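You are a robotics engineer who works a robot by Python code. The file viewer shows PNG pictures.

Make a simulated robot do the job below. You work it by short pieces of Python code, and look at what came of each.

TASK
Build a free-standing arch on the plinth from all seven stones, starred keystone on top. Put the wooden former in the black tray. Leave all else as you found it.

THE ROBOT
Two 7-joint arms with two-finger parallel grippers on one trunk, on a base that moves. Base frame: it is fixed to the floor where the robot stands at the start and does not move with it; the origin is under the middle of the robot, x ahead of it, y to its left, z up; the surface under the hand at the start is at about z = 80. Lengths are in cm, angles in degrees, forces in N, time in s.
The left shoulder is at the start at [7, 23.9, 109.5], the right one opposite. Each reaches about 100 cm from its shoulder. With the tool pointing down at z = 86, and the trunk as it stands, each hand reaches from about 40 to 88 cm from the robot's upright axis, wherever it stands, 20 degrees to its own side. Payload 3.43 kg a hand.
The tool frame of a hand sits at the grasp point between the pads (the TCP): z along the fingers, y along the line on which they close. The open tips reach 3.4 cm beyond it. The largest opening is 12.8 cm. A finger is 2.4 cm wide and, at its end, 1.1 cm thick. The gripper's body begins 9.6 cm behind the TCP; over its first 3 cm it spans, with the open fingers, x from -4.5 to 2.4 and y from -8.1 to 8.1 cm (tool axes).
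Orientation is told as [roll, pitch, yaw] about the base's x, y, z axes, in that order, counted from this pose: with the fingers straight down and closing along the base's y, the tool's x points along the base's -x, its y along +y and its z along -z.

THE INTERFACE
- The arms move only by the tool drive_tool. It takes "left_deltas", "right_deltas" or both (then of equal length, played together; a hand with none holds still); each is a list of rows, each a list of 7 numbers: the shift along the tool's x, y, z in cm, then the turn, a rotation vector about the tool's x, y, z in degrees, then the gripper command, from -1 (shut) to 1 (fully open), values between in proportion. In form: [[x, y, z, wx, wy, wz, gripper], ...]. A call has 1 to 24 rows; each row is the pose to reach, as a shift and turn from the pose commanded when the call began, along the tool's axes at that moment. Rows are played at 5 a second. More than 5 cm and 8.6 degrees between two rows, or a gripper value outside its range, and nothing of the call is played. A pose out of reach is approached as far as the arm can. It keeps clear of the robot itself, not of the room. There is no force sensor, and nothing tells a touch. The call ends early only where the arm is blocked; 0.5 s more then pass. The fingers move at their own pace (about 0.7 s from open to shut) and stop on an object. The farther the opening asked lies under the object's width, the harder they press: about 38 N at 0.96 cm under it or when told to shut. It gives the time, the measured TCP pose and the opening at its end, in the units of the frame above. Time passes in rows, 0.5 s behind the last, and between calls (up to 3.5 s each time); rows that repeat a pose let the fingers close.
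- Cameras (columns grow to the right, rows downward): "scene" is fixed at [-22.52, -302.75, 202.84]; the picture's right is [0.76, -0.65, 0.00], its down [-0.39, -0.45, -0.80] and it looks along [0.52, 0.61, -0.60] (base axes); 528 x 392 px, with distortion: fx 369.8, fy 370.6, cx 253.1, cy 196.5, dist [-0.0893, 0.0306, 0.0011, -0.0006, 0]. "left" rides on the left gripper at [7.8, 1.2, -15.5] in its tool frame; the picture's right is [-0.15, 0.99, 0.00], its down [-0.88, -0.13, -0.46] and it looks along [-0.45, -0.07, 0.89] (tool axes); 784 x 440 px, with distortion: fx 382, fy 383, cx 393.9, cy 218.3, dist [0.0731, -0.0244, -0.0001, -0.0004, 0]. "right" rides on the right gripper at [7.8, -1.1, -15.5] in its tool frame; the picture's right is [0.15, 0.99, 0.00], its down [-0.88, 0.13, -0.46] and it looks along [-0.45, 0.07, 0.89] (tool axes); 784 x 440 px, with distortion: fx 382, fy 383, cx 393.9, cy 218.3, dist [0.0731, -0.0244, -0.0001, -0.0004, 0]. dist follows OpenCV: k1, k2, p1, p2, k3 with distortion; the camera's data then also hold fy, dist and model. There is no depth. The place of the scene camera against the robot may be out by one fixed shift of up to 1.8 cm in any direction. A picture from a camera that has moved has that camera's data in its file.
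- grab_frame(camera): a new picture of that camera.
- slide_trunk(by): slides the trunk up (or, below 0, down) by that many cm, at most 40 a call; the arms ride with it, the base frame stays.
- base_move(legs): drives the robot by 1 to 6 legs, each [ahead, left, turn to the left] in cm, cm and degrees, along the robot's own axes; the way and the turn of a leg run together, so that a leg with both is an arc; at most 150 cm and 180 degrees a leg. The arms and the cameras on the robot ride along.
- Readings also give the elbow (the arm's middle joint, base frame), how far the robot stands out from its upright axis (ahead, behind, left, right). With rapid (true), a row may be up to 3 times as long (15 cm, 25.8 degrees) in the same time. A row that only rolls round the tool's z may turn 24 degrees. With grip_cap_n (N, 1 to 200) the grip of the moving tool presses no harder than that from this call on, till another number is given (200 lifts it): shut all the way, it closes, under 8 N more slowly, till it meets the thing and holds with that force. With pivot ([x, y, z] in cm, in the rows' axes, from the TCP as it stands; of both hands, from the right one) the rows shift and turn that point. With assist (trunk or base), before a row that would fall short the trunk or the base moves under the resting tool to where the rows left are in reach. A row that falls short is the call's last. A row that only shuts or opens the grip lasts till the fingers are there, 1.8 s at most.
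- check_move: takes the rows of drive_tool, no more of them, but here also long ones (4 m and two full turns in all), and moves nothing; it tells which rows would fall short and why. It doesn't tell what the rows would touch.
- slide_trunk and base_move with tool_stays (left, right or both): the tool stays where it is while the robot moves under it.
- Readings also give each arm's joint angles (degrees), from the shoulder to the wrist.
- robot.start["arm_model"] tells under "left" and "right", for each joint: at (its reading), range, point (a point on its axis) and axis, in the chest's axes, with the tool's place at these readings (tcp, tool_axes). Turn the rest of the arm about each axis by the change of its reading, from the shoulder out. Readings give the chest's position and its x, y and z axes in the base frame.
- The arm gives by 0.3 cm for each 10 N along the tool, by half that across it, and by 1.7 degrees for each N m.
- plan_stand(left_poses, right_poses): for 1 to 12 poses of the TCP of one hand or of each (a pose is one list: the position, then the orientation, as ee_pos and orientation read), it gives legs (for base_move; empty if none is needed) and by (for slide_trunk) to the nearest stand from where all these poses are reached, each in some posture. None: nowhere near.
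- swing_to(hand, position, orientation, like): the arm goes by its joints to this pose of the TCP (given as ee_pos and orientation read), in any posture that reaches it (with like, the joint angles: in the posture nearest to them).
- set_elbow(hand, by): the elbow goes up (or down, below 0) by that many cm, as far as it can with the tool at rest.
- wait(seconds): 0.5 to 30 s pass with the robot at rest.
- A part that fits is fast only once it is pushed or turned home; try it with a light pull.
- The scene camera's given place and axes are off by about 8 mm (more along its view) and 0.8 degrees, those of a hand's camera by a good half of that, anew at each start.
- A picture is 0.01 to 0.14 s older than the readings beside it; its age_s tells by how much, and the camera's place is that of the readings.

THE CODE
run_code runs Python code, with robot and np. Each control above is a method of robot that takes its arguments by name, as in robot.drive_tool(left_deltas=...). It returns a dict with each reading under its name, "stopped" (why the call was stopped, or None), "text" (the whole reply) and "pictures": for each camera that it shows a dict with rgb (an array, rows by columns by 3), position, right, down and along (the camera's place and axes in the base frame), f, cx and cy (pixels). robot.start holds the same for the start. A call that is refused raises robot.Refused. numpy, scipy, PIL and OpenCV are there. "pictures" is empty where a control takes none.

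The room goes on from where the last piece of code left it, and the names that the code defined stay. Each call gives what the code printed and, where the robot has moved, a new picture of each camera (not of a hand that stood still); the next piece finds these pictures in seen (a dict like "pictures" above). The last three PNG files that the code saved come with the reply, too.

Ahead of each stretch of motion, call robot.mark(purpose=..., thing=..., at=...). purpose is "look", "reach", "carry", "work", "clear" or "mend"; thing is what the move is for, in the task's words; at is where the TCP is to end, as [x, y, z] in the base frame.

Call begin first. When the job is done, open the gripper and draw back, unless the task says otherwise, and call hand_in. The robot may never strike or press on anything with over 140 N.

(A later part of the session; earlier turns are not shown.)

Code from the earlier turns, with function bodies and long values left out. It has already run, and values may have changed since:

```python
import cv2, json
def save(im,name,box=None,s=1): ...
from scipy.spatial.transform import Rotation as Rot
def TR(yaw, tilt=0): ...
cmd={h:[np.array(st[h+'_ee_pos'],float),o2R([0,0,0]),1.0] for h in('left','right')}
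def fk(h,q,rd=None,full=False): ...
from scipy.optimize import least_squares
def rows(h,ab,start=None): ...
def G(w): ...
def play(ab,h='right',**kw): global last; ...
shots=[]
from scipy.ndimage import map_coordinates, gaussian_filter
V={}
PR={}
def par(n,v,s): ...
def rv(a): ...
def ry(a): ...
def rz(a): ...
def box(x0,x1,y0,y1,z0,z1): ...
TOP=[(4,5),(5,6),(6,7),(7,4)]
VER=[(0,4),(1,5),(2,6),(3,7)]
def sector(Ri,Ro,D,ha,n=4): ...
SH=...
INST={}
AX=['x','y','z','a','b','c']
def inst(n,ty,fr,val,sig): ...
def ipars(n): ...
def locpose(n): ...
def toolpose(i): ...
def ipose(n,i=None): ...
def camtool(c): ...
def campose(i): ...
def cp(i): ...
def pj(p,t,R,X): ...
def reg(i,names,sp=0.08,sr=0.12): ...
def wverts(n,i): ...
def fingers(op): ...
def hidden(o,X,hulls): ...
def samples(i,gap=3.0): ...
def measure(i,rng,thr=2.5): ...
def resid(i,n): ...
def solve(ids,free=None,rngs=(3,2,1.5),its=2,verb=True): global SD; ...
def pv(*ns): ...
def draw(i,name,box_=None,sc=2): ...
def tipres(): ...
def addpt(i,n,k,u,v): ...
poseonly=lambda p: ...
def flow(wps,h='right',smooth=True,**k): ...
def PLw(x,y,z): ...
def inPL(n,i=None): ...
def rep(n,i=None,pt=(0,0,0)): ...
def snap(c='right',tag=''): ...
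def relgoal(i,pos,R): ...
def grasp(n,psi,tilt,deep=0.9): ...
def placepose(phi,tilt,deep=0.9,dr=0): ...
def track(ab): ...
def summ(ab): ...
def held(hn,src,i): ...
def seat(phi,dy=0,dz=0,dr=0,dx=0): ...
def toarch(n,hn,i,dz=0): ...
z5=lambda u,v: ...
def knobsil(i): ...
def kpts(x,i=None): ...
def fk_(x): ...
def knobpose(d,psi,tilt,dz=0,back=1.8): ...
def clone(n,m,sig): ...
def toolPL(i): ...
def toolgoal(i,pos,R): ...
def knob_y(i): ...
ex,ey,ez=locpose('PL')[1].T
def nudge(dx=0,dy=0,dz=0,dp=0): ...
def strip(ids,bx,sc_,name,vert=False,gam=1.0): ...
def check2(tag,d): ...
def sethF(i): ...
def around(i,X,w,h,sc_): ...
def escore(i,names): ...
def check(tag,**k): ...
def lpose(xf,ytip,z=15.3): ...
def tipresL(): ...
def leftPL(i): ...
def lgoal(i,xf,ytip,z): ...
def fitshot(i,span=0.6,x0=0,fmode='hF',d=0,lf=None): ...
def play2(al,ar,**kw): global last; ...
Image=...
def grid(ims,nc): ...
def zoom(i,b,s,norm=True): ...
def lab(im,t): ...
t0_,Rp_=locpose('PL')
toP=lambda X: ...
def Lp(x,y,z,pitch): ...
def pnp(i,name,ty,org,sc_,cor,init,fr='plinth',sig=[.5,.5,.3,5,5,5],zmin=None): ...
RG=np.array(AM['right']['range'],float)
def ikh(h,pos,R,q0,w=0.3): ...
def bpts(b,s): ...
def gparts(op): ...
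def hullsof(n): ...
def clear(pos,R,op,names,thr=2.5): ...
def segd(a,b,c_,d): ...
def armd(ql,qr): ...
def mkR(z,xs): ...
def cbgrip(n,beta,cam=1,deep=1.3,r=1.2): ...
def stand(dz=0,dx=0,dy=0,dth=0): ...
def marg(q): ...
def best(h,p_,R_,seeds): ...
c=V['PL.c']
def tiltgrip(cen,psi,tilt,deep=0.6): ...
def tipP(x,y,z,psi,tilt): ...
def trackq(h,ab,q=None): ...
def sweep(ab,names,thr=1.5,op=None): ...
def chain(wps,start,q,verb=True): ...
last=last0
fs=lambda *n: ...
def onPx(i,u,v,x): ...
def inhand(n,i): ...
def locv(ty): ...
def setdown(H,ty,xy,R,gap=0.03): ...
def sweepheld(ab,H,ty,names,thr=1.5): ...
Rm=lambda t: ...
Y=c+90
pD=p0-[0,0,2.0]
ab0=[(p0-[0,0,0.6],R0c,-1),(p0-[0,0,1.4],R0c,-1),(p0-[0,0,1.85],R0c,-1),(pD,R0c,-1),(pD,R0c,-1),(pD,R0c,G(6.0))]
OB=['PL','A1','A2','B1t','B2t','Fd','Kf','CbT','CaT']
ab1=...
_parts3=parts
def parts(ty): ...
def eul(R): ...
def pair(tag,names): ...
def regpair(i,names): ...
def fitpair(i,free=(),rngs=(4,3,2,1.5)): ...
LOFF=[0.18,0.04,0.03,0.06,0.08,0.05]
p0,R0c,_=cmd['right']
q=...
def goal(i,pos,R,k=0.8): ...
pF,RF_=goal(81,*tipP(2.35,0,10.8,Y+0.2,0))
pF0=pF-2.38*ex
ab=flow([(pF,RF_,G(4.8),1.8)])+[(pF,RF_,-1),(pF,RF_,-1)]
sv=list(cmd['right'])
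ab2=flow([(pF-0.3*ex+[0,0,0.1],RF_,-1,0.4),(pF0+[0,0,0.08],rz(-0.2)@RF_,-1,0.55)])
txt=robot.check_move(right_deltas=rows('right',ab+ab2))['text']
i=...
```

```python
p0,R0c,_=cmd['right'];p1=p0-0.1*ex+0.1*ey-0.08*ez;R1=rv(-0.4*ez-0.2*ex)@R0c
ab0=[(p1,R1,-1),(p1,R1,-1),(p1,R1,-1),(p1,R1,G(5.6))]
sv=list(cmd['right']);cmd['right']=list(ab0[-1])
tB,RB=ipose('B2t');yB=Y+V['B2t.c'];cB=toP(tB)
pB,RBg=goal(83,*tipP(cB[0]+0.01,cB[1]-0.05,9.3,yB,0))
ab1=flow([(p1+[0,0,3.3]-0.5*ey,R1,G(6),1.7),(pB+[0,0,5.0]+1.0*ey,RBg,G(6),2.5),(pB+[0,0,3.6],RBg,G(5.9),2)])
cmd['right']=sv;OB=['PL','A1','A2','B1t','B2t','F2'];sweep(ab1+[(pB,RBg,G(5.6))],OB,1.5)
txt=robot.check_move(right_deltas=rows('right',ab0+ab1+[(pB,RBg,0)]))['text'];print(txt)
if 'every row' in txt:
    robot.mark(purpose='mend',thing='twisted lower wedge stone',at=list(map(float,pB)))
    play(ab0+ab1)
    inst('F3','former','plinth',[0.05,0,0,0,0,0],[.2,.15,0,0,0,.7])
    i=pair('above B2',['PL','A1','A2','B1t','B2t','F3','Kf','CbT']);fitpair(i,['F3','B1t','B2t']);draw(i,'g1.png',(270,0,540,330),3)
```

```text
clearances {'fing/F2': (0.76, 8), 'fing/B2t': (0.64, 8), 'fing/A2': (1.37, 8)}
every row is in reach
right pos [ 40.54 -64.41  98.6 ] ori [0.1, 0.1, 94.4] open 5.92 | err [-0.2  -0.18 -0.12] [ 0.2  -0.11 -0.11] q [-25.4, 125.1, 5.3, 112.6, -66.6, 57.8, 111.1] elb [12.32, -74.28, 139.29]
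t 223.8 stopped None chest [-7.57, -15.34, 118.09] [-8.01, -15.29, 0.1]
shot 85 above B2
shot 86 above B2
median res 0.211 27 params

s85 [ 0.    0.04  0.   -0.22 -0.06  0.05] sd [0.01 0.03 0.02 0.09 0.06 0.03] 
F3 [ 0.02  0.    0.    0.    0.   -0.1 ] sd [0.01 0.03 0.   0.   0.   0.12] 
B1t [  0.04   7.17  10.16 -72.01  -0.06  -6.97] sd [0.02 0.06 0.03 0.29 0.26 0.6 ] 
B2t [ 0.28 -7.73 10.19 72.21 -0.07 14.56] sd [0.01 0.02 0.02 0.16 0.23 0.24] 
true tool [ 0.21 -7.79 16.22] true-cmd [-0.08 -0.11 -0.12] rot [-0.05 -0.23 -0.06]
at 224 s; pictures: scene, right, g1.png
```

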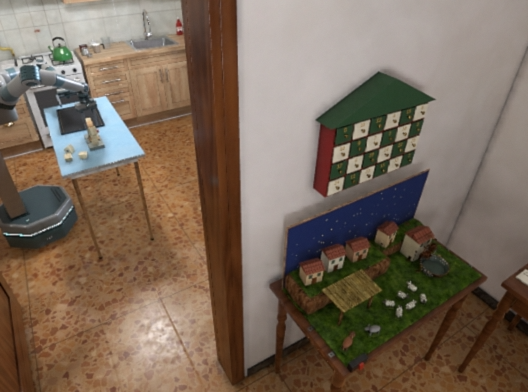

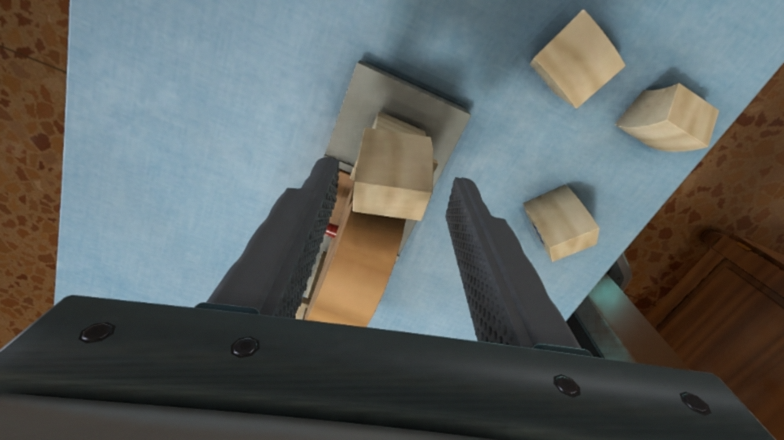

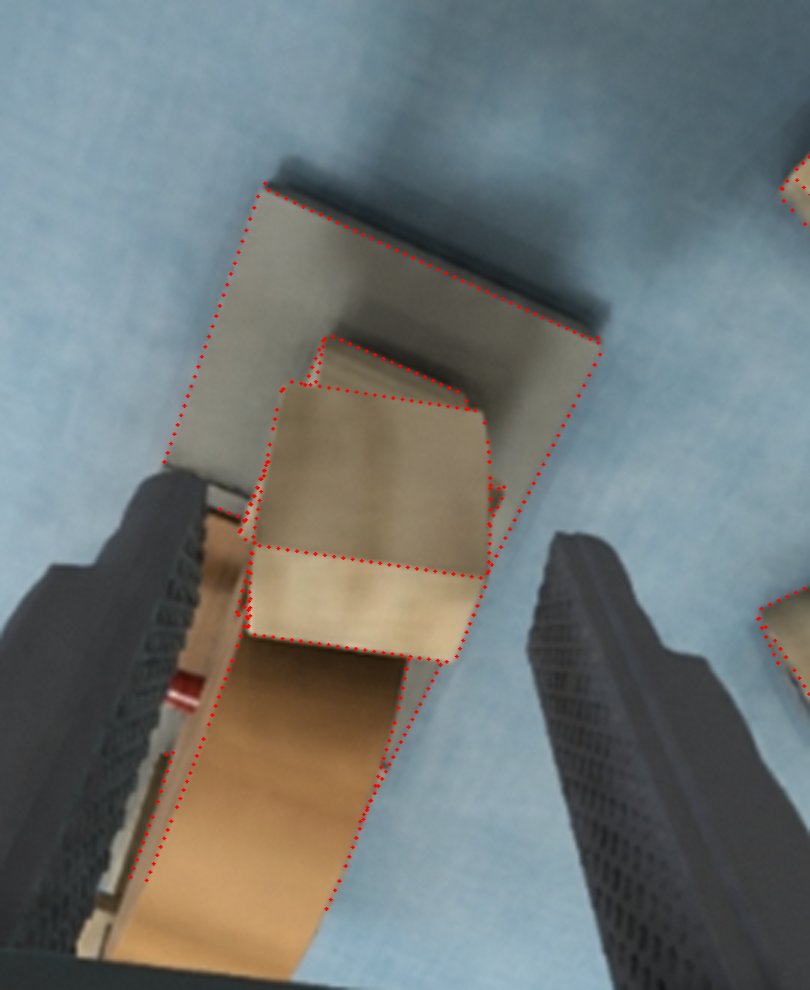

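```python
tB,RB=ipose('B2t');cB=toP(tB);yB=Y+V['B2t.c']
pBt,RBt=tipP(cB[0]+0.01,cB[1]-0.08,9.3,yB,0);pB,RBg=goal(85,pBt,RBt,1.0)
ab=flow([(pB,RBg,G(5.2),1.3)])+[(pB,RBg,-1),(pB,RBg,-1)]
def moveobj(p_,R_,t_from,t_to,dR): return t_to+dR@(p_-t_from),dR@R_
p2,R2=moveobj(pB,RBg,tB,PLw(0.01,-6.95,cB[2]+0.15),rz(-V['B2t.c']))
sv=list(cmd['right']);cmd['right']=list(ab[-1]);ab2=flow([(pB+[0,0,0.2],RBg,-1,0.2),(p2,R2,-1,0.25)],astep=4);cmd['right']=sv
txt=robot.check_move(right_deltas=rows('right',ab+ab2))['text'];print(txt,len(ab+ab2))
if 'every row' in txt:
    robot.mark(purpose='mend',thing='twisted lower wedge stone: reseat it',at=list(map(float,p2)))
    play(ab+ab2,grip_cap_n=20)
    inst('B2a','vous','plinth',[0,-6.95,10.3,72,0,0],[.2,.2,.2,.7,.5,.7])
    i=pair('B2 squared',['PL','A1','A2','B1t','B2a','F3','Kf','CbT']);fitpair(i,['F3','B2a']);draw(i,'g1.png',(300,50,500,320),4);Image.fromarray(zoom(i,(320,80,470,260),6)).save('g2.png')
```

```text
every row is in reach 14
right pos [ 40.6  -63.52  95.35] ori [0.3, -0.1, 79.8] open 4.17 | err [-0.08 -0.05  0.  ] [ 0.01  0.09 -0.14] q [-30.0, 126.8, 4.3, 113.5, -67.6, 52.0, 127.2] elb [14.93, -73.75, 139.1]
t 227.9 stopped None chest [-7.56, -15.34, 118.1] [-8.01, -15.29, -0.0]
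shot 87 B2 squared
shot 88 B2 squared
median res 0.223 21 params

s87 [ 0.02 -0.01 -0.03 -0.09 -0.06 -0.  ] sd [0.01 0.02 0.02 0.08 0.06 0.03] 
F3 [ 0.02 -0.07  0.    0.    0.   -0.06] sd [0.01 0.06 0.   0.   0.   0.18] 
B2a [ 0.08 -6.99 10.38 72.53  0.37 -0.28] sd [0.01 0.02 0.03 0.19 0.28 0.25] 
true tool [ 0.06 -7.04 12.91] true-cmd [-0.05 -0.1  -0.06] rot [-0.08  0.01 -0.09]
at 228 s; pictures: scene, right, g1.png, g2.png
```

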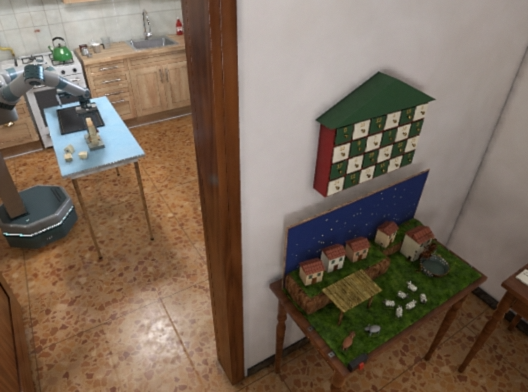

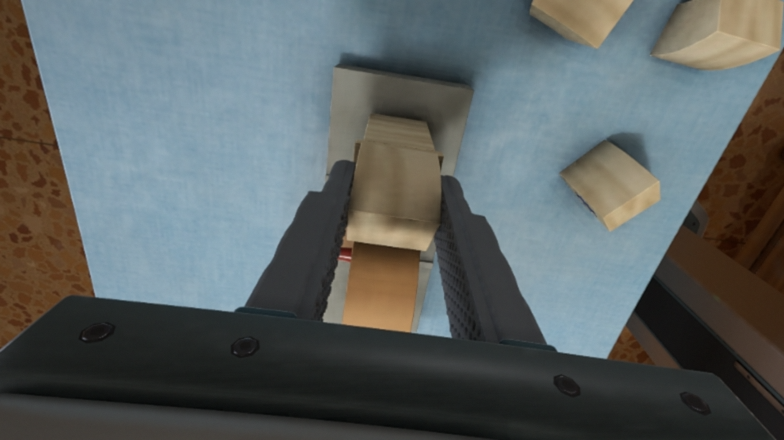

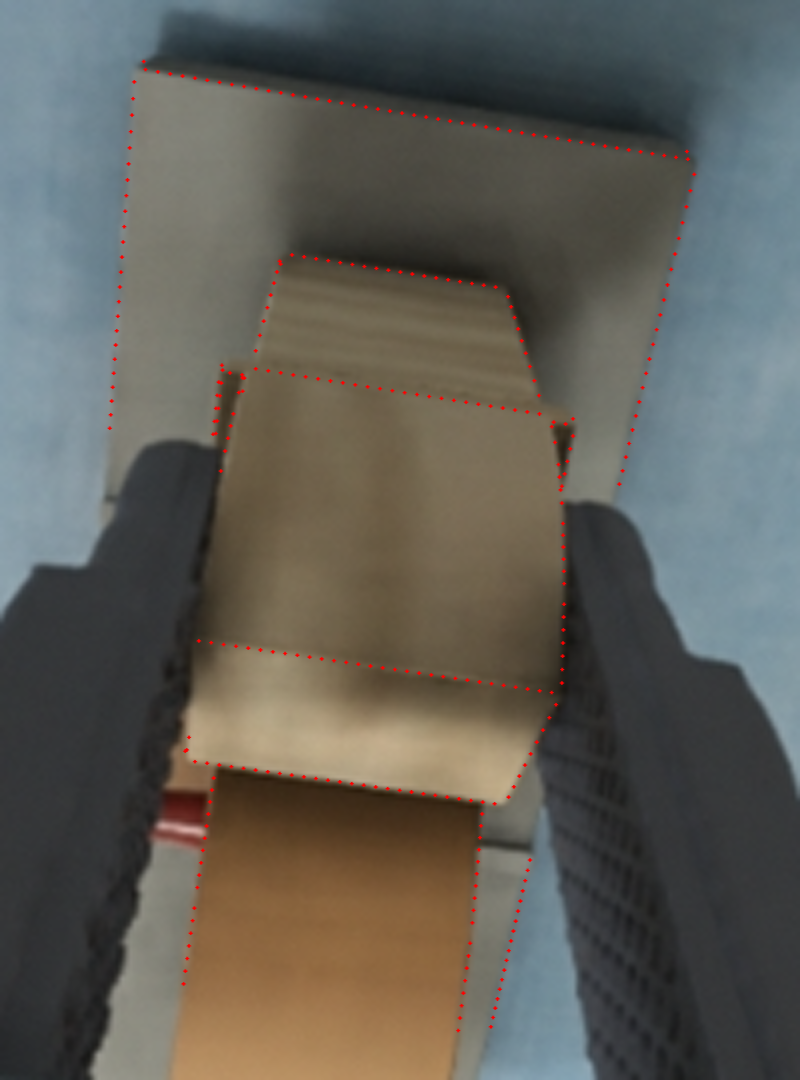

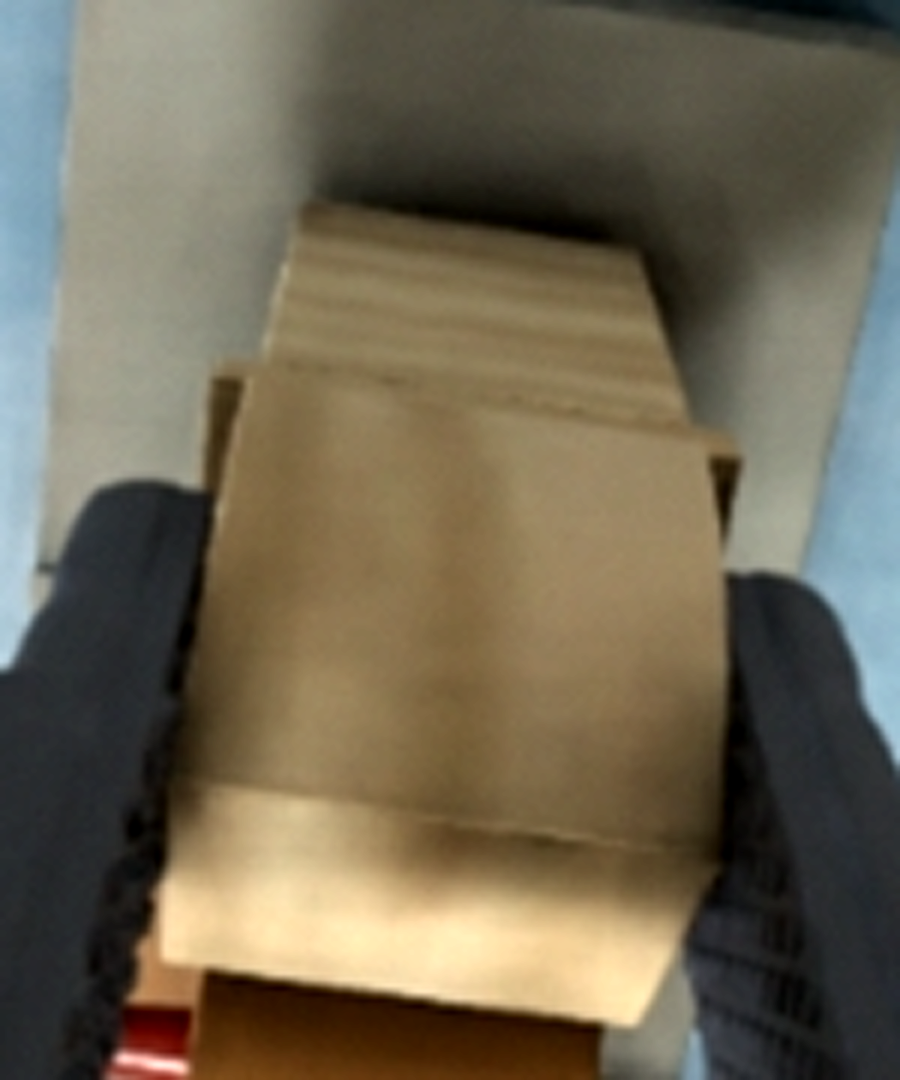

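```python
p0,R0c,_=cmd['right'];p1=p0-0.06*ex+0.29*ey-0.2*ez;R1=rv(0.2*ez-0.2*ex)@R0c
robot.mark(purpose='mend',thing='lower wedge stone: seat it',at=list(map(float,p1)))
play([(p0-0.03*ex+0.15*ey-0.03*ez,R1,-1),(p1+0.09*ez,R1,-1),(p1,R1,-1),(p1,R1,-1)])
def heldinst(n,src,isrc,i,sig=(.05,.05,.05,.3,.3,.3)):
    th,Rh=inhand(src,isrc);solve([i,i+1],free=fs('s%d'%i,'s%d'%(i+1)),rngs=(5,3,2),verb=False);tp,tR=toolpose(i)
    inst(n,INST[src]['ty'],'plinth',[*toP(tp+tR@th),*eul(Rp_.T@tR@Rh)],sig)
    for j in(i,i+1): shots[j]['inst'].append(n)
inst('B2b','vous','plinth',[0.02,-6.72,10.18,72.2,0,0],[.15,.15,.1,.5,.5,.7])
i=pair('B2 seated',['PL','A1','A2','B1t','B2b','F3','Kf','CbT']);fitpair(i,['F3','B2b']);draw(i,'g1.png',(300,50,500,320),4);Image.fromarray(zoom(i,(320,80,470,260),6)).save('g2.png')
th,Rh=inhand('B2a',87);tp,tR=toolpose(i);print('by hand',toP(tp+tR@th))
```

```text
right pos [ 40.69 -63.32  95.07] ori [0.2, 0.0, 79.8] open 4.17 | err [ 0.01 -0.15 -0.08] [ 0.09 -0.03 -0.34] q [-30.5, 127.1, 4.6, 113.6, -67.8, 51.6, 127.6] elb [15.0, -73.21, 139.0]
t 228.9 stopped None chest [-7.56, -15.33, 118.1] [-8.01, -15.29, -0.0]
shot 89 B2 seated
shot 90 B2 seated
median res 0.214 21 params

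s89 [ 0.02  0.04 -0.01 -0.18 -0.13  0.08] sd [0.01 0.01 0.02 0.05 0.06 0.03] 
F3 [ 0.01 -0.05  0.    0.    0.   -0.13] sd [0.01 0.06 0.   0.   0.   0.18] 
B2b [ 0.14 -6.74 10.22 72.64  0.3  -0.11] sd [0.01 0.01 0.02 0.16 0.28 0.23] 
true tool [ 0.12 -6.81 12.77] true-cmd [ 0.07 -0.16  0.  ] rot [ 0.03 -0.11 -0.19]
by hand [ 0.15 -6.76 10.24]
at 229 s; pictures: scene, g1.png, g2.png
```

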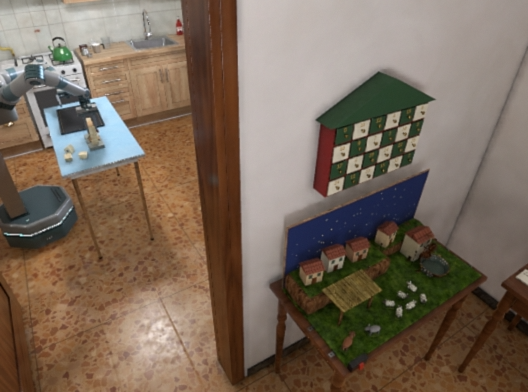

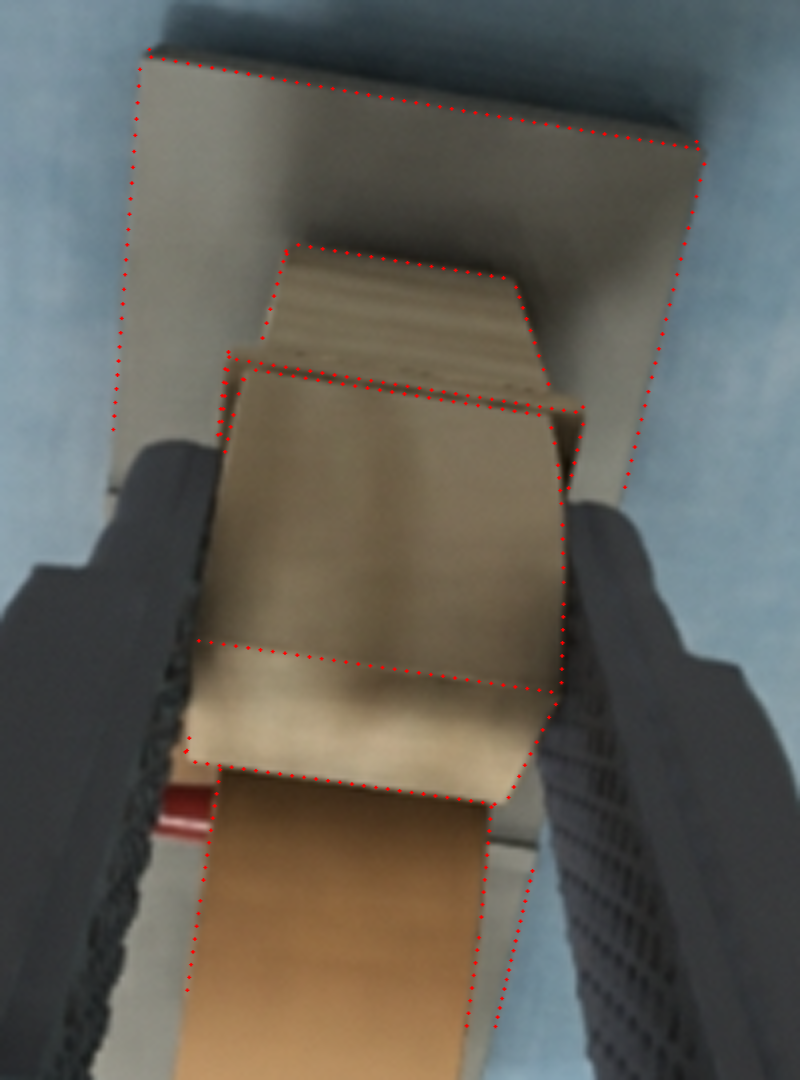

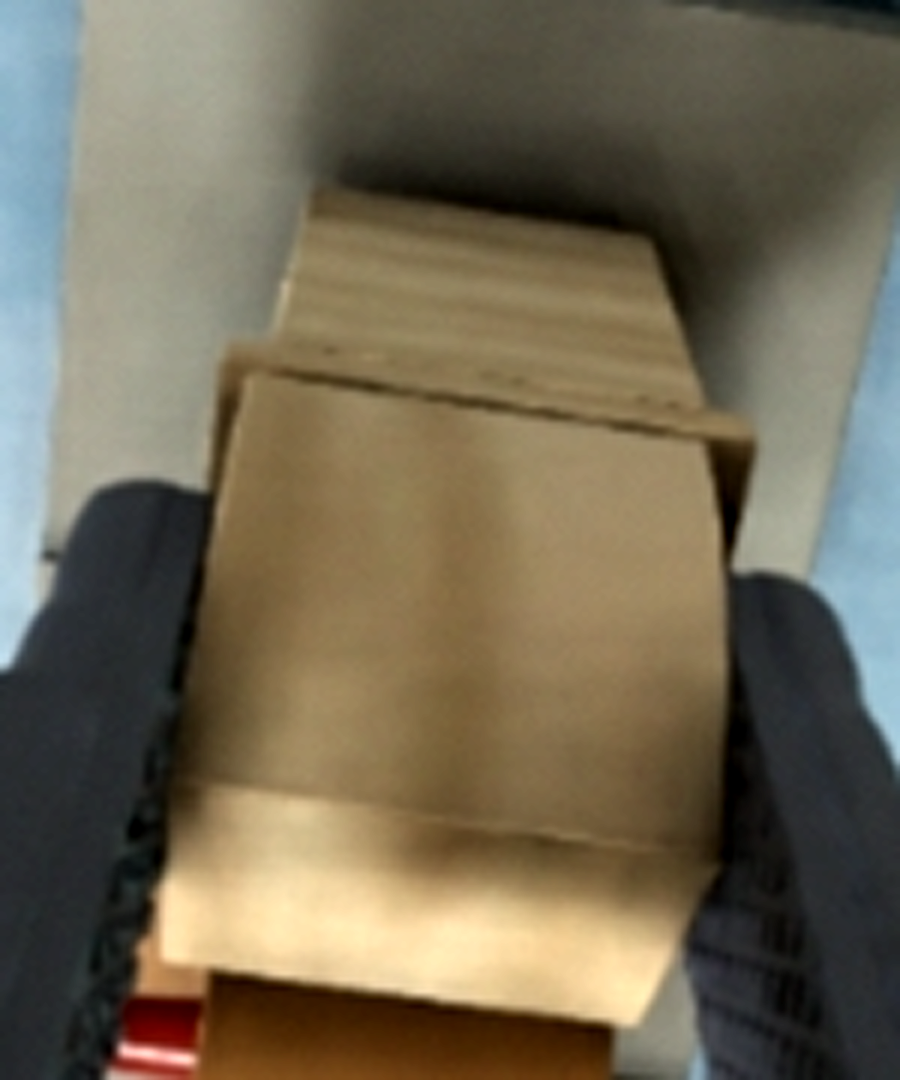

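```python
p0,R0c,_=cmd['right'];p1=p0-0.15*ex+0.04*ey
play([(p1,R0c,-1),(p1,R0c,-1)])
clone('B2b','B2c',[.15,.15,.1,.5,.5,.7])
i=pair('B2 flush',['PL','A1','A2','B1t','B2c','F3','Kf','CbT']);fitpair(i,['F3','B2c'])
def flick(a,b,box_,s=5):
    A=shots[a]['p']['rgb'][box_[1]:box_[3],box_[0]:box_[2]].astype(float);B=shots[b]['p']['rgb'][box_[1]:box_[3],box_[0]:box_[2]].astype(float)
    B*=A.mean()/B.mean();d=np.clip(128+4*gaussian_filter(B-A,(.5,.5,0)),0,255).astype(np.uint8)
    return cv2.resize(np.hstack([B.clip(0,255).astype(np.uint8),d]),None,fx=s,fy=s,interpolation=cv2.INTER_CUBIC)
Image.fromarray(flick(88,i+1,(295,50,425,270),4)).save('g1.png')
```

```text
right pos [ 40.6  -63.38  95.27] ori [0.2, 0.0, 79.8] open 4.17 | err [ 0.06 -0.27  0.12] [ 0.09 -0.03 -0.34] q [-30.3, 127.1, 4.4, 114.0, -68.0, 51.5, 128.0] elb [14.97, -73.22, 139.07]
t 229.5 stopped None chest [-7.56, -15.34, 118.1] [-8.01, -15.3, -0.0]
shot 91 B2 flush
shot 92 B2 flush
median res 0.198 21 params

s91 [ 0.05  0.13  0.03  0.04 -0.11  0.12] sd [0.01 0.01 0.02 0.05 0.06 0.03] 
F3 [ 0.02 -0.07  0.    0.    0.   -0.2 ] sd [0.01 0.06 0.   0.   0.   0.18] 
B2c [ 0.   -6.72 10.25 72.6   0.37 -0.19] sd [0.01 0.01 0.02 0.16 0.27 0.23] 
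true tool [-0.02 -6.77 12.79] true-cmd [ 0.08 -0.16  0.02] rot [ 0.08 -0.1  -0.22]
at 230 s; pictures: scene, g1.png
```

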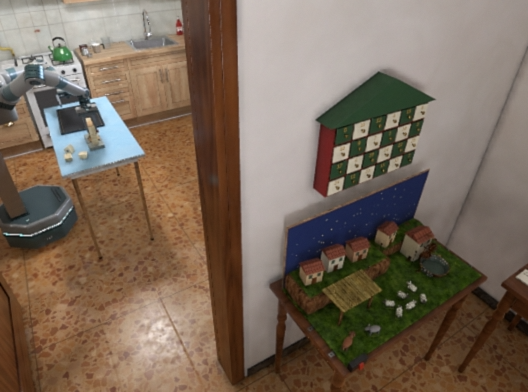

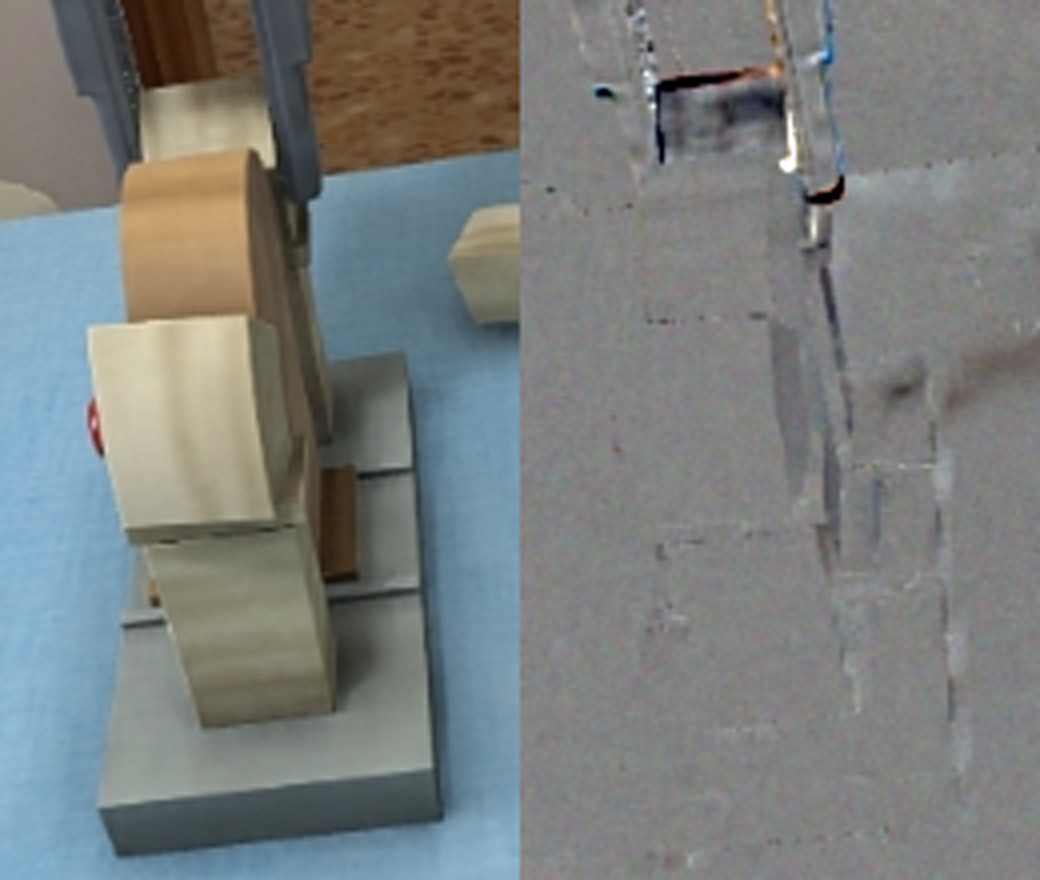

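```python
p0,R0c,_=cmd['right'];p1=p0+0.06*ey-0.05*ez
play([(p1,R0c,-1),(p1,R0c,-1)])
clone('B2c','B2d',[.15,.15,.1,.5,.5,.7])
i=pair('B2 snug',['PL','A1','A2','B1t','B2d','F3','Kf','CbT']);fitpair(i,['F3','B2d'])
Image.fromarray(flick(92,i+1,(295,50,425,270),4)).save('g1.png')
```

```text
right pos [ 40.48 -63.3   95.07] ori [0.2, 0.0, 79.8] open 4.17 | err [-0.07 -0.25 -0.03] [ 0.09 -0.03 -0.34] q [-30.3, 127.1, 4.4, 114.0, -68.1, 51.4, 128.0] elb [14.52, -73.1, 138.91]
t 230.0 stopped None chest [-7.56, -15.34, 118.1] [-8.01, -15.3, -0.0]
shot 93 B2 snug
shot 94 B2 snug
median res 0.214 21 params

s93 [ 0.04  0.13  0.03  0.04 -0.13  0.11] sd [0.01 0.01 0.02 0.05 0.06 0.03] 
F3 [ 0.01 -0.05  0.    0.    0.   -0.16] sd [0.01 0.06 0.   0.   0.   0.18] 
B2d [-0.05 -6.71 10.2  72.6   0.39 -0.13] sd [0.01 0.01 0.02 0.15 0.28 0.23] 
true tool [-0.07 -6.76 12.74] true-cmd [ 0.03 -0.21  0.02] rot [ 0.09 -0.12 -0.21]
at 230 s; pictures: scene, g1.png
```

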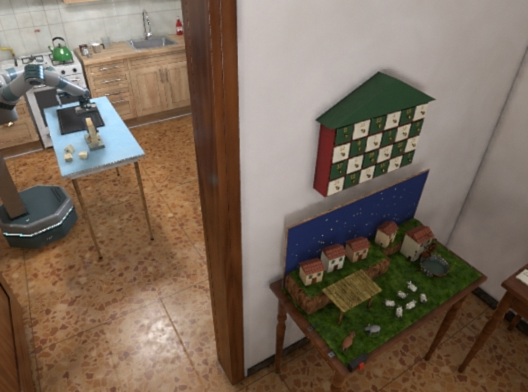

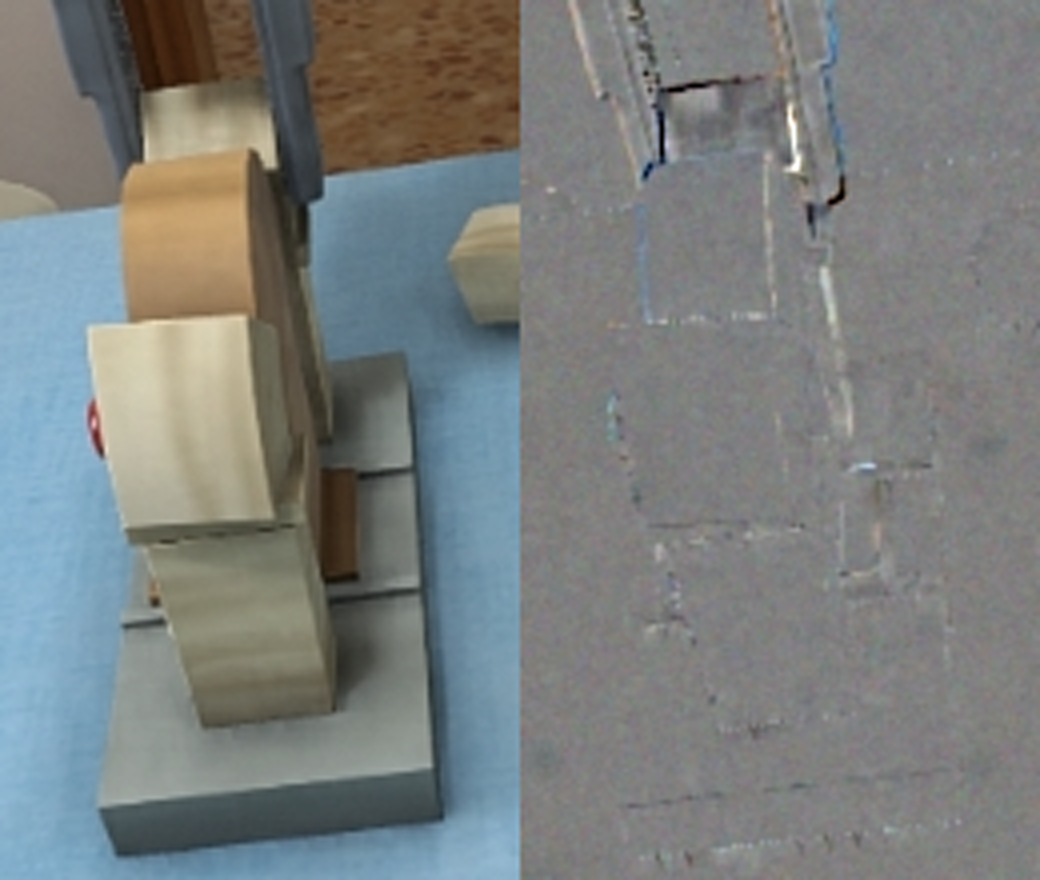

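```python
p0,R0c,_=cmd['right']
ab0=[(p0,R0c,G(5.8))]
sv=list(cmd['right']);cmd['right']=list(ab0[-1])
inst('B1t','vous','plinth',[0.02,7.26,10.18,-72,0,-7.15],[.2,.2,.03,.3,.3,2])
tB=ipose('B1t')[0];pBt,RBt=tipP(0.02,7.33,9.3,Y-7.15,0);pB,RBg=goal(93,pBt,RBt,0.9);pB=pB+0.05*ex
ab1=flow([(p0+[0,0,5.2]+0.6*ey,R0c,G(6),2.7),(pB+[0,0,5.4]-1.0*ey,RBg,G(6),4.2),(pB,RBg,G(5.4),1.9)])+[(pB,RBg,-1),(pB,RBg,-1)]
cmd['right']=list(ab1[-1]);p2,R2=moveobj(pB,RBg,tB,PLw(-0.02,6.97,10.18+0.15),rz(7.15))
ab2=flow([(pB+[0,0,0.2],RBg,-1,0.2),(p2,R2,-1,0.25)],astep=3)
cmd['right']=sv;OB=['PL','A1','A2','B1t','B2d','F3'];sweep(ab1[:-2],OB,1.5)
txt=robot.check_move(right_deltas=rows('right',ab0+ab1+ab2))['text'];print(txt,len(ab0+ab1+ab2))
if 'every row' in txt:
    robot.mark(purpose='mend',thing='other twisted lower wedge stone: reseat it',at=list(map(float,p2)))
    play(ab0+ab1+ab2,grip_cap_n=20)
    inst('B1a','vous','plinth',[0,6.97,10.33,-72,0,0],[.2,.2,.2,.7,.5,.7])
    i=pair('B1 squared',['PL','A1','A2','B1a','B2d','F3','Kf','CbT']);fitpair(i,['F3','B1a']);draw(i,'g1.png',(300,0,500,320),3);draw(i+1,'g2.png',(290,50,430,270),5)
    Image.fromarray(flick(94,i+1,(295,50,425,270),4)).save('g3.png')
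```

```text
clearances {'fing/B2d': (0.73, 0), 'fing/F3': (0.77, 8), 'fing/B1t': (0.59, 9), 'fing/A1': (1.29, 9)}
every row is in reach 19
right pos [ 42.96 -49.71  95.22] ori [0.4, 0.2, 79.5] open 4.17 | err [-0.08 -0.22  0.01] [-0.05  0.32 -0.57] q [-43.2, 136.3, 23.5, 119.3, -71.0, 51.2, 149.6] elb [22.76, -67.77, 139.27]
t 235.5 stopped None chest [-7.56, -15.3, 118.24] [-8.01, -15.29, 0.1]
shot 95 B1 squared
shot 96 B1 squared
median res 0.246 21 params

s95 [-0.03 -0.04 -0.02 -0.12 -0.03 -0.23] sd [0.01 0.03 0.02 0.13 0.05 0.06] 
F3 [-0.01  0.09  0.    0.    0.   -0.1 ] sd [0.01 0.03 0.   0.   0.   0.14] 
B1a [  0.04   7.06  10.3  -72.73   0.26  -0.02] sd [0.01 0.02 0.02 0.17 0.31 0.21] 
true tool [ 0.01  7.06 12.75] true-cmd [ 0.03 -0.17 -0.08] rot [-0.19  0.24 -0.59]
at 236 s; pictures: scene, right, g1.png, g2.png, g3.png
```

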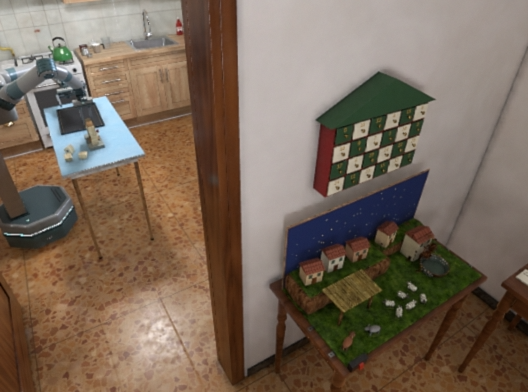

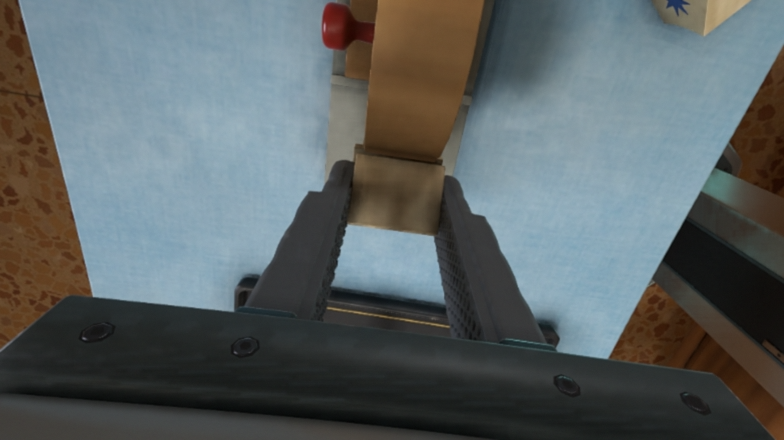

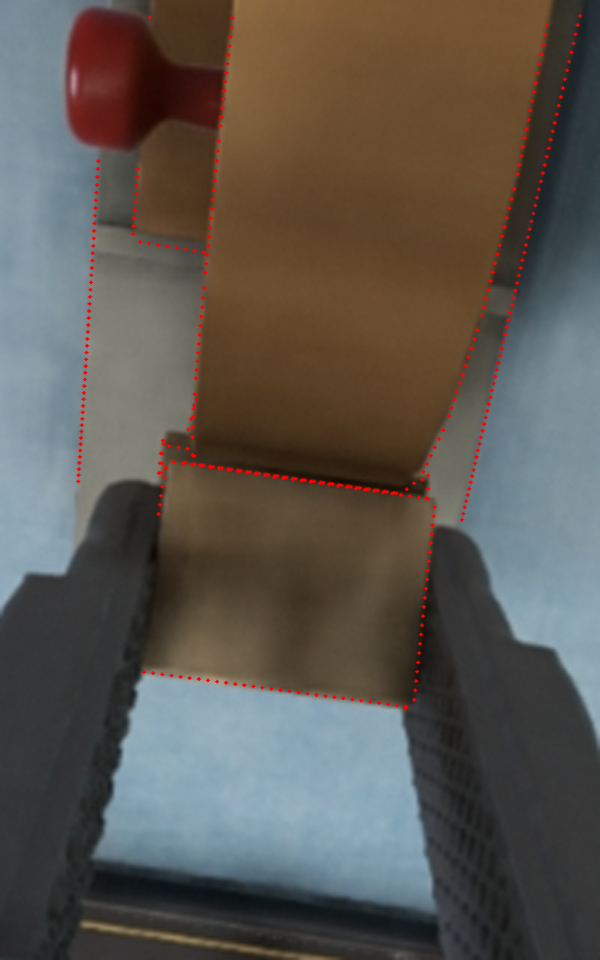

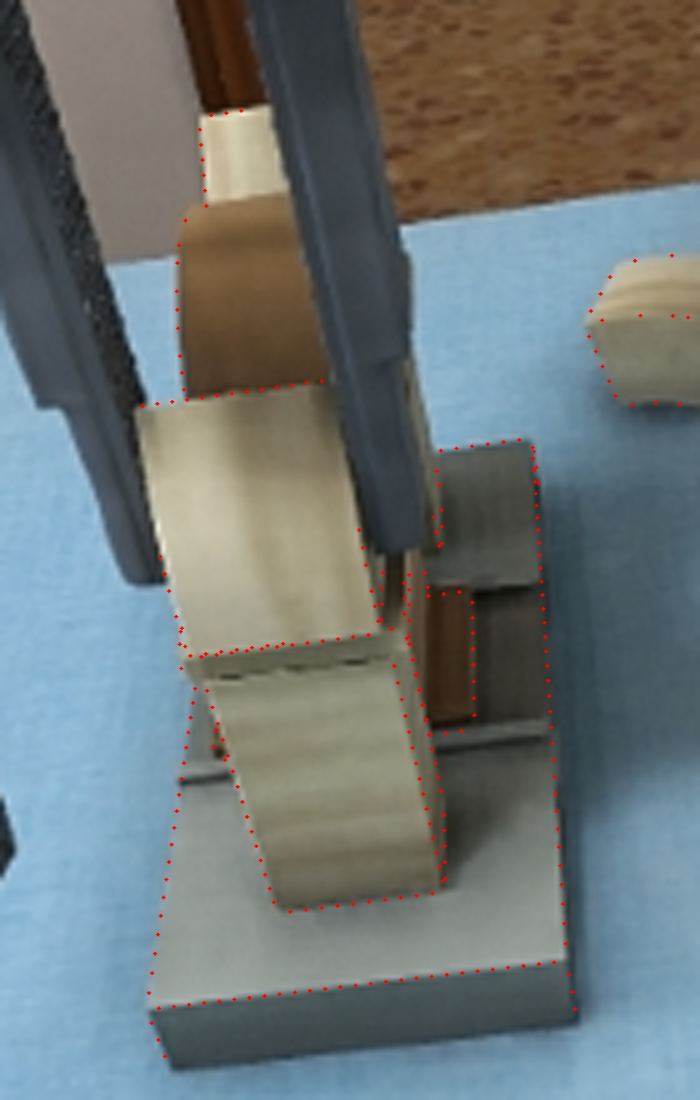

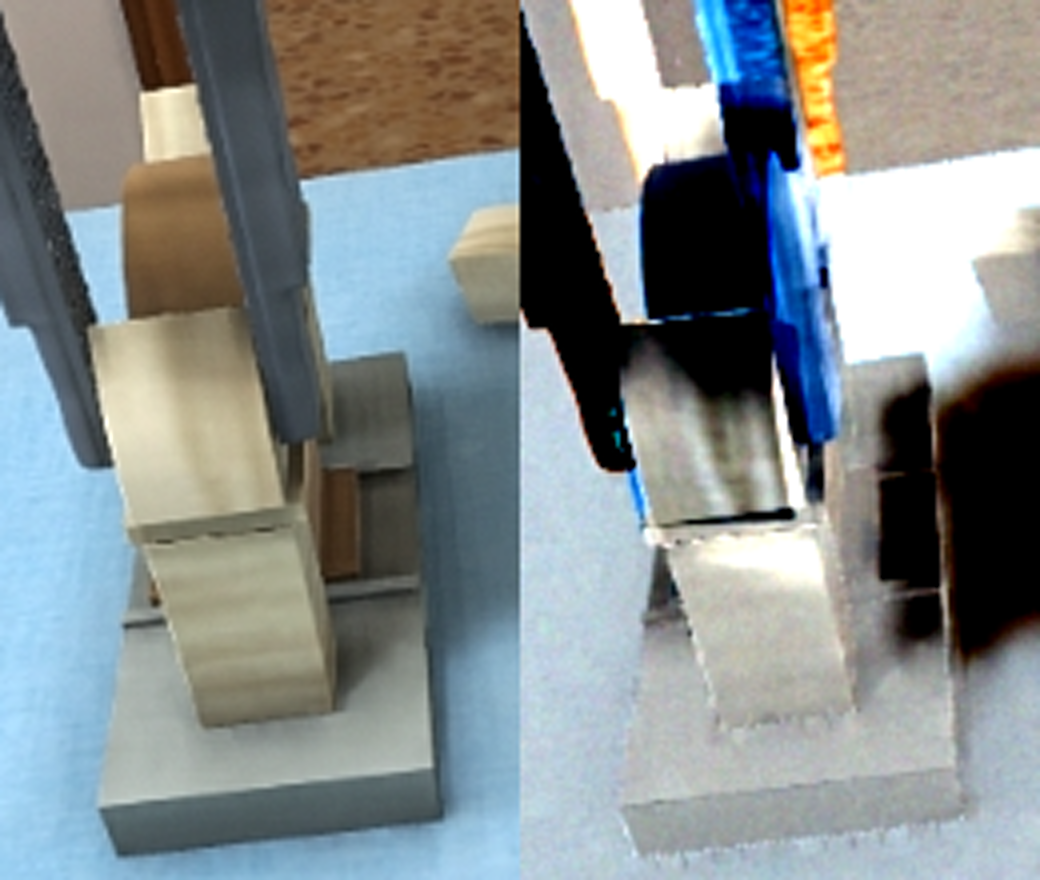

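```python
p0,R0c,_=cmd['right'];p1=p0-0.04*ex-0.33*ey-0.08*ez;R1=rv(0.3*ex)@R0c
robot.mark(purpose='mend',thing='lower wedge stone: seat it',at=list(map(float,p1)))
play([(p0-0.17*ey,R1,-1),(p1+0.04*ez,R1,-1),(p1,R1,-1),(p1,R1,-1)])
inst('B1b','vous','plinth',[0,6.75,10.2,-72.3,0,0],[.2,.2,.15,.5,.5,.7])
i=pair('B1 seated',['PL','A1','A2','B1b','B2d','F3','Kf','CbT']);fitpair(i,['F3','B1b'])
th,Rh=inhand('B1a',95);tp,tR=toolpose(i);print('by hand',toP(tp+tR@th))
Image.fromarray(flick(96,i+1,(295,50,425,270),4)).save('g1.png');Image.fromarray(np.hstack([zoom(95,(320,60,480,240),4),zoom(i,(320,60,480,240),4)])).save('g2.png')
```

```text
right pos [ 42.85 -49.83  95.26] ori [0.2, -0.3, 80.1] open 4.17 | err [-0.09 -0.02  0.13] [0.11 0.09 0.03] q [-42.9, 135.6, 23.3, 119.5, -71.4, 51.0, 148.7] elb [22.75, -68.06, 139.5]
t 236.4 stopped None chest [-7.58, -15.28, 118.24] [-8.01, -15.29, 0.1]
shot 97 B1 seated
shot 98 B1 seated
median res 0.229 21 params

s97 [ 0.03 -0.16 -0.08  0.09 -0.05 -0.15] sd [0.01 0.04 0.03 0.14 0.05 0.07] 
F3 [ 0.01 -0.06  0.    0.    0.    0.04] sd [0.01 0.03 0.   0.   0.   0.14] 
B1b [ -0.01   6.59  10.05 -72.32   0.21  -0.46] sd [0.02 0.04 0.03 0.44 0.37 0.33] 
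true tool [-0.06  6.81 12.76] true-cmd [ 0.01 -0.09  0.01] rot [0.27 0.08 0.1 ]
by hand [-0.02  6.83 10.31]
at 236 s; pictures: scene, g1.png, g2.png
```

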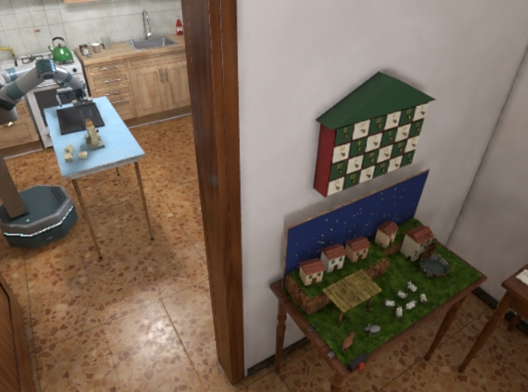

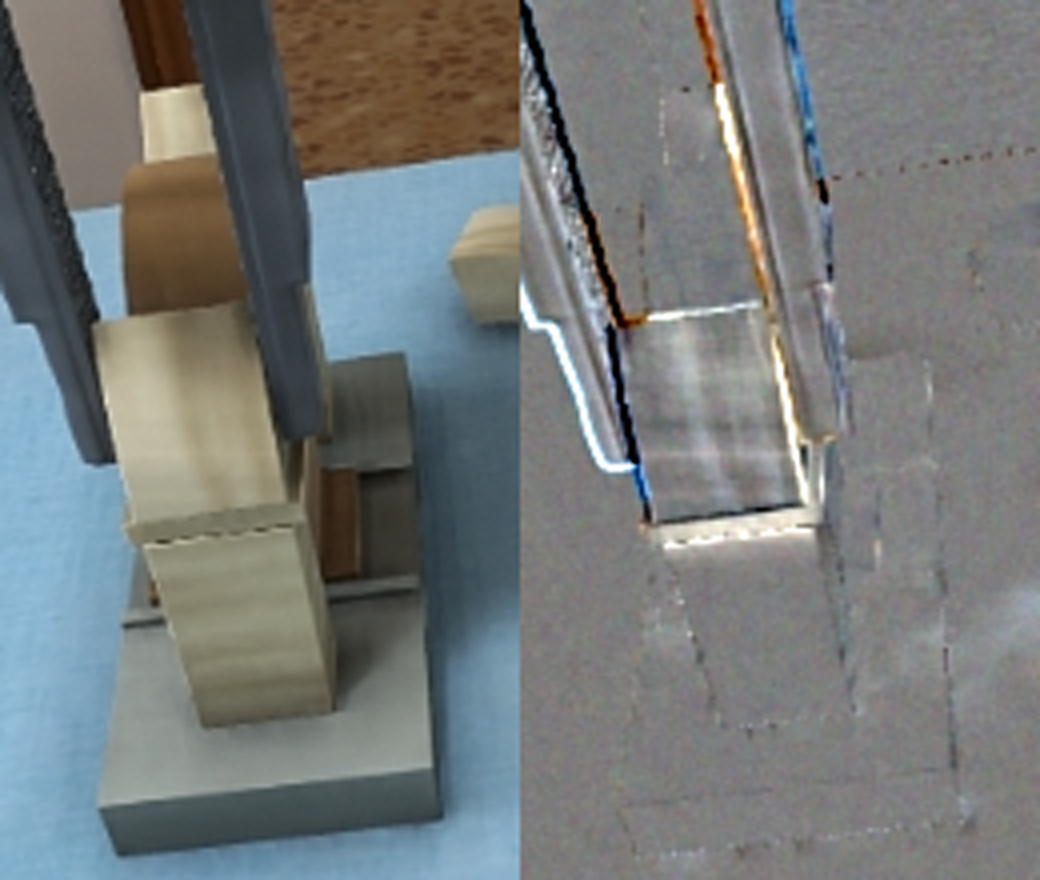

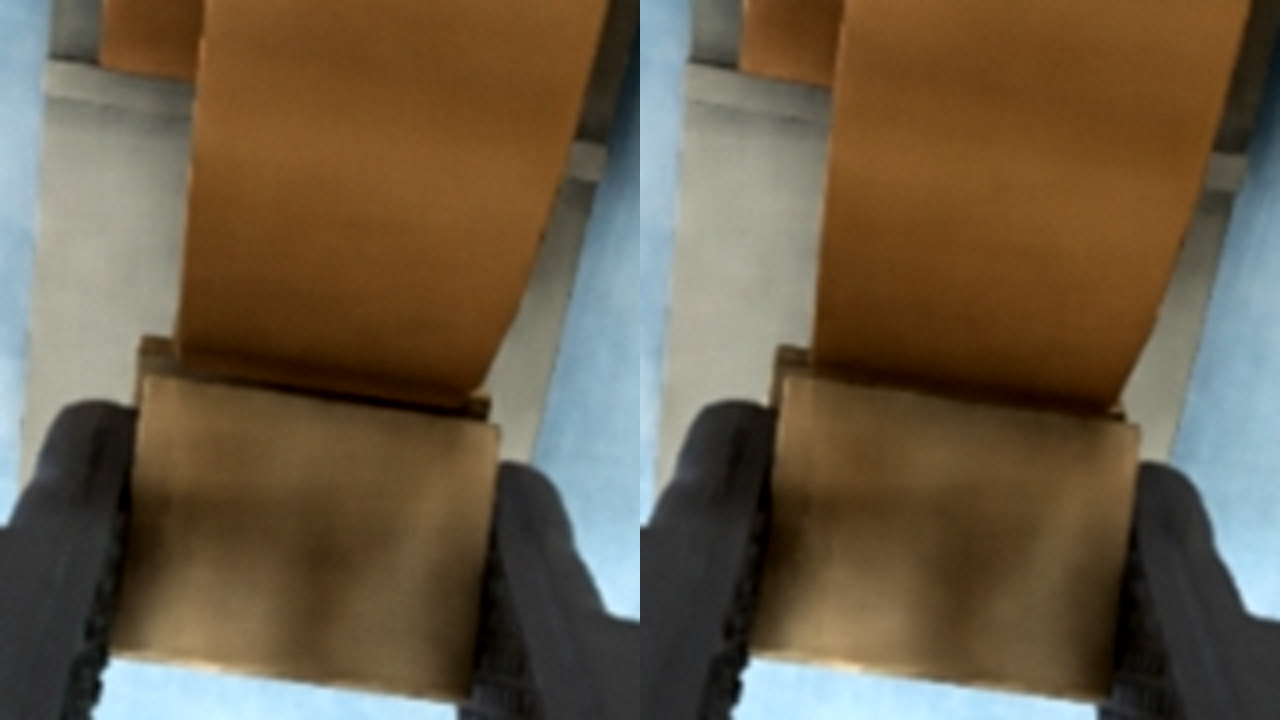

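```python
p0,R0c,_=cmd['right'];p1=p0-0.12*ey-0.1*ez
play([(p1,R0c,-1),(p1,R0c,-1)])
i=pair('B1 snug',['PL','A1','A2','B2d','F3','Kf','CbT']);shots[i]['inst'].append('B1b');fitpair(i,['F3'])
th,Rh=inhand('B1a',95);tp,tR=toolpose(i);print('by hand',toP(tp+tR@th))
Image.fromarray(flick(98,i+1,(295,50,425,270),4)).save('g1.png');Image.fromarray(flick(97,i,(320,0,500,240),3)).save('g2.png')
```

```text
right pos [ 42.93 -50.03  95.2 ] ori [0.2, -0.4, 80.1] open 4.17 | err [ 0.01 -0.1   0.17] [0.21 0.07 0.03] q [-42.9, 135.4, 23.2, 119.4, -71.4, 51.1, 148.5] elb [22.36, -68.54, 139.09]
t 236.9 stopped None chest [-7.6, -15.26, 118.24] [-8.01, -15.29, 0.1]
shot 99 B1 snug
shot 100 B1 snug
median res 0.234 15 params

s99 [ 0.03 -0.26 -0.01  0.09 -0.09 -0.25] sd [0.01 0.03 0.02 0.12 0.03 0.06] 
F3 [-0.01 -0.09  0.    0.    0.   -0.05] sd [0.01 0.03 0.   0.   0.   0.13] 
true tool [-0.04  6.63 12.77] true-cmd [ 0.03 -0.15  0.12] rot [ 0.32  0.04 -0.  ]
by hand [ 0.    6.66 10.32]
at 237 s; pictures: scene, g1.png, g2.png
```

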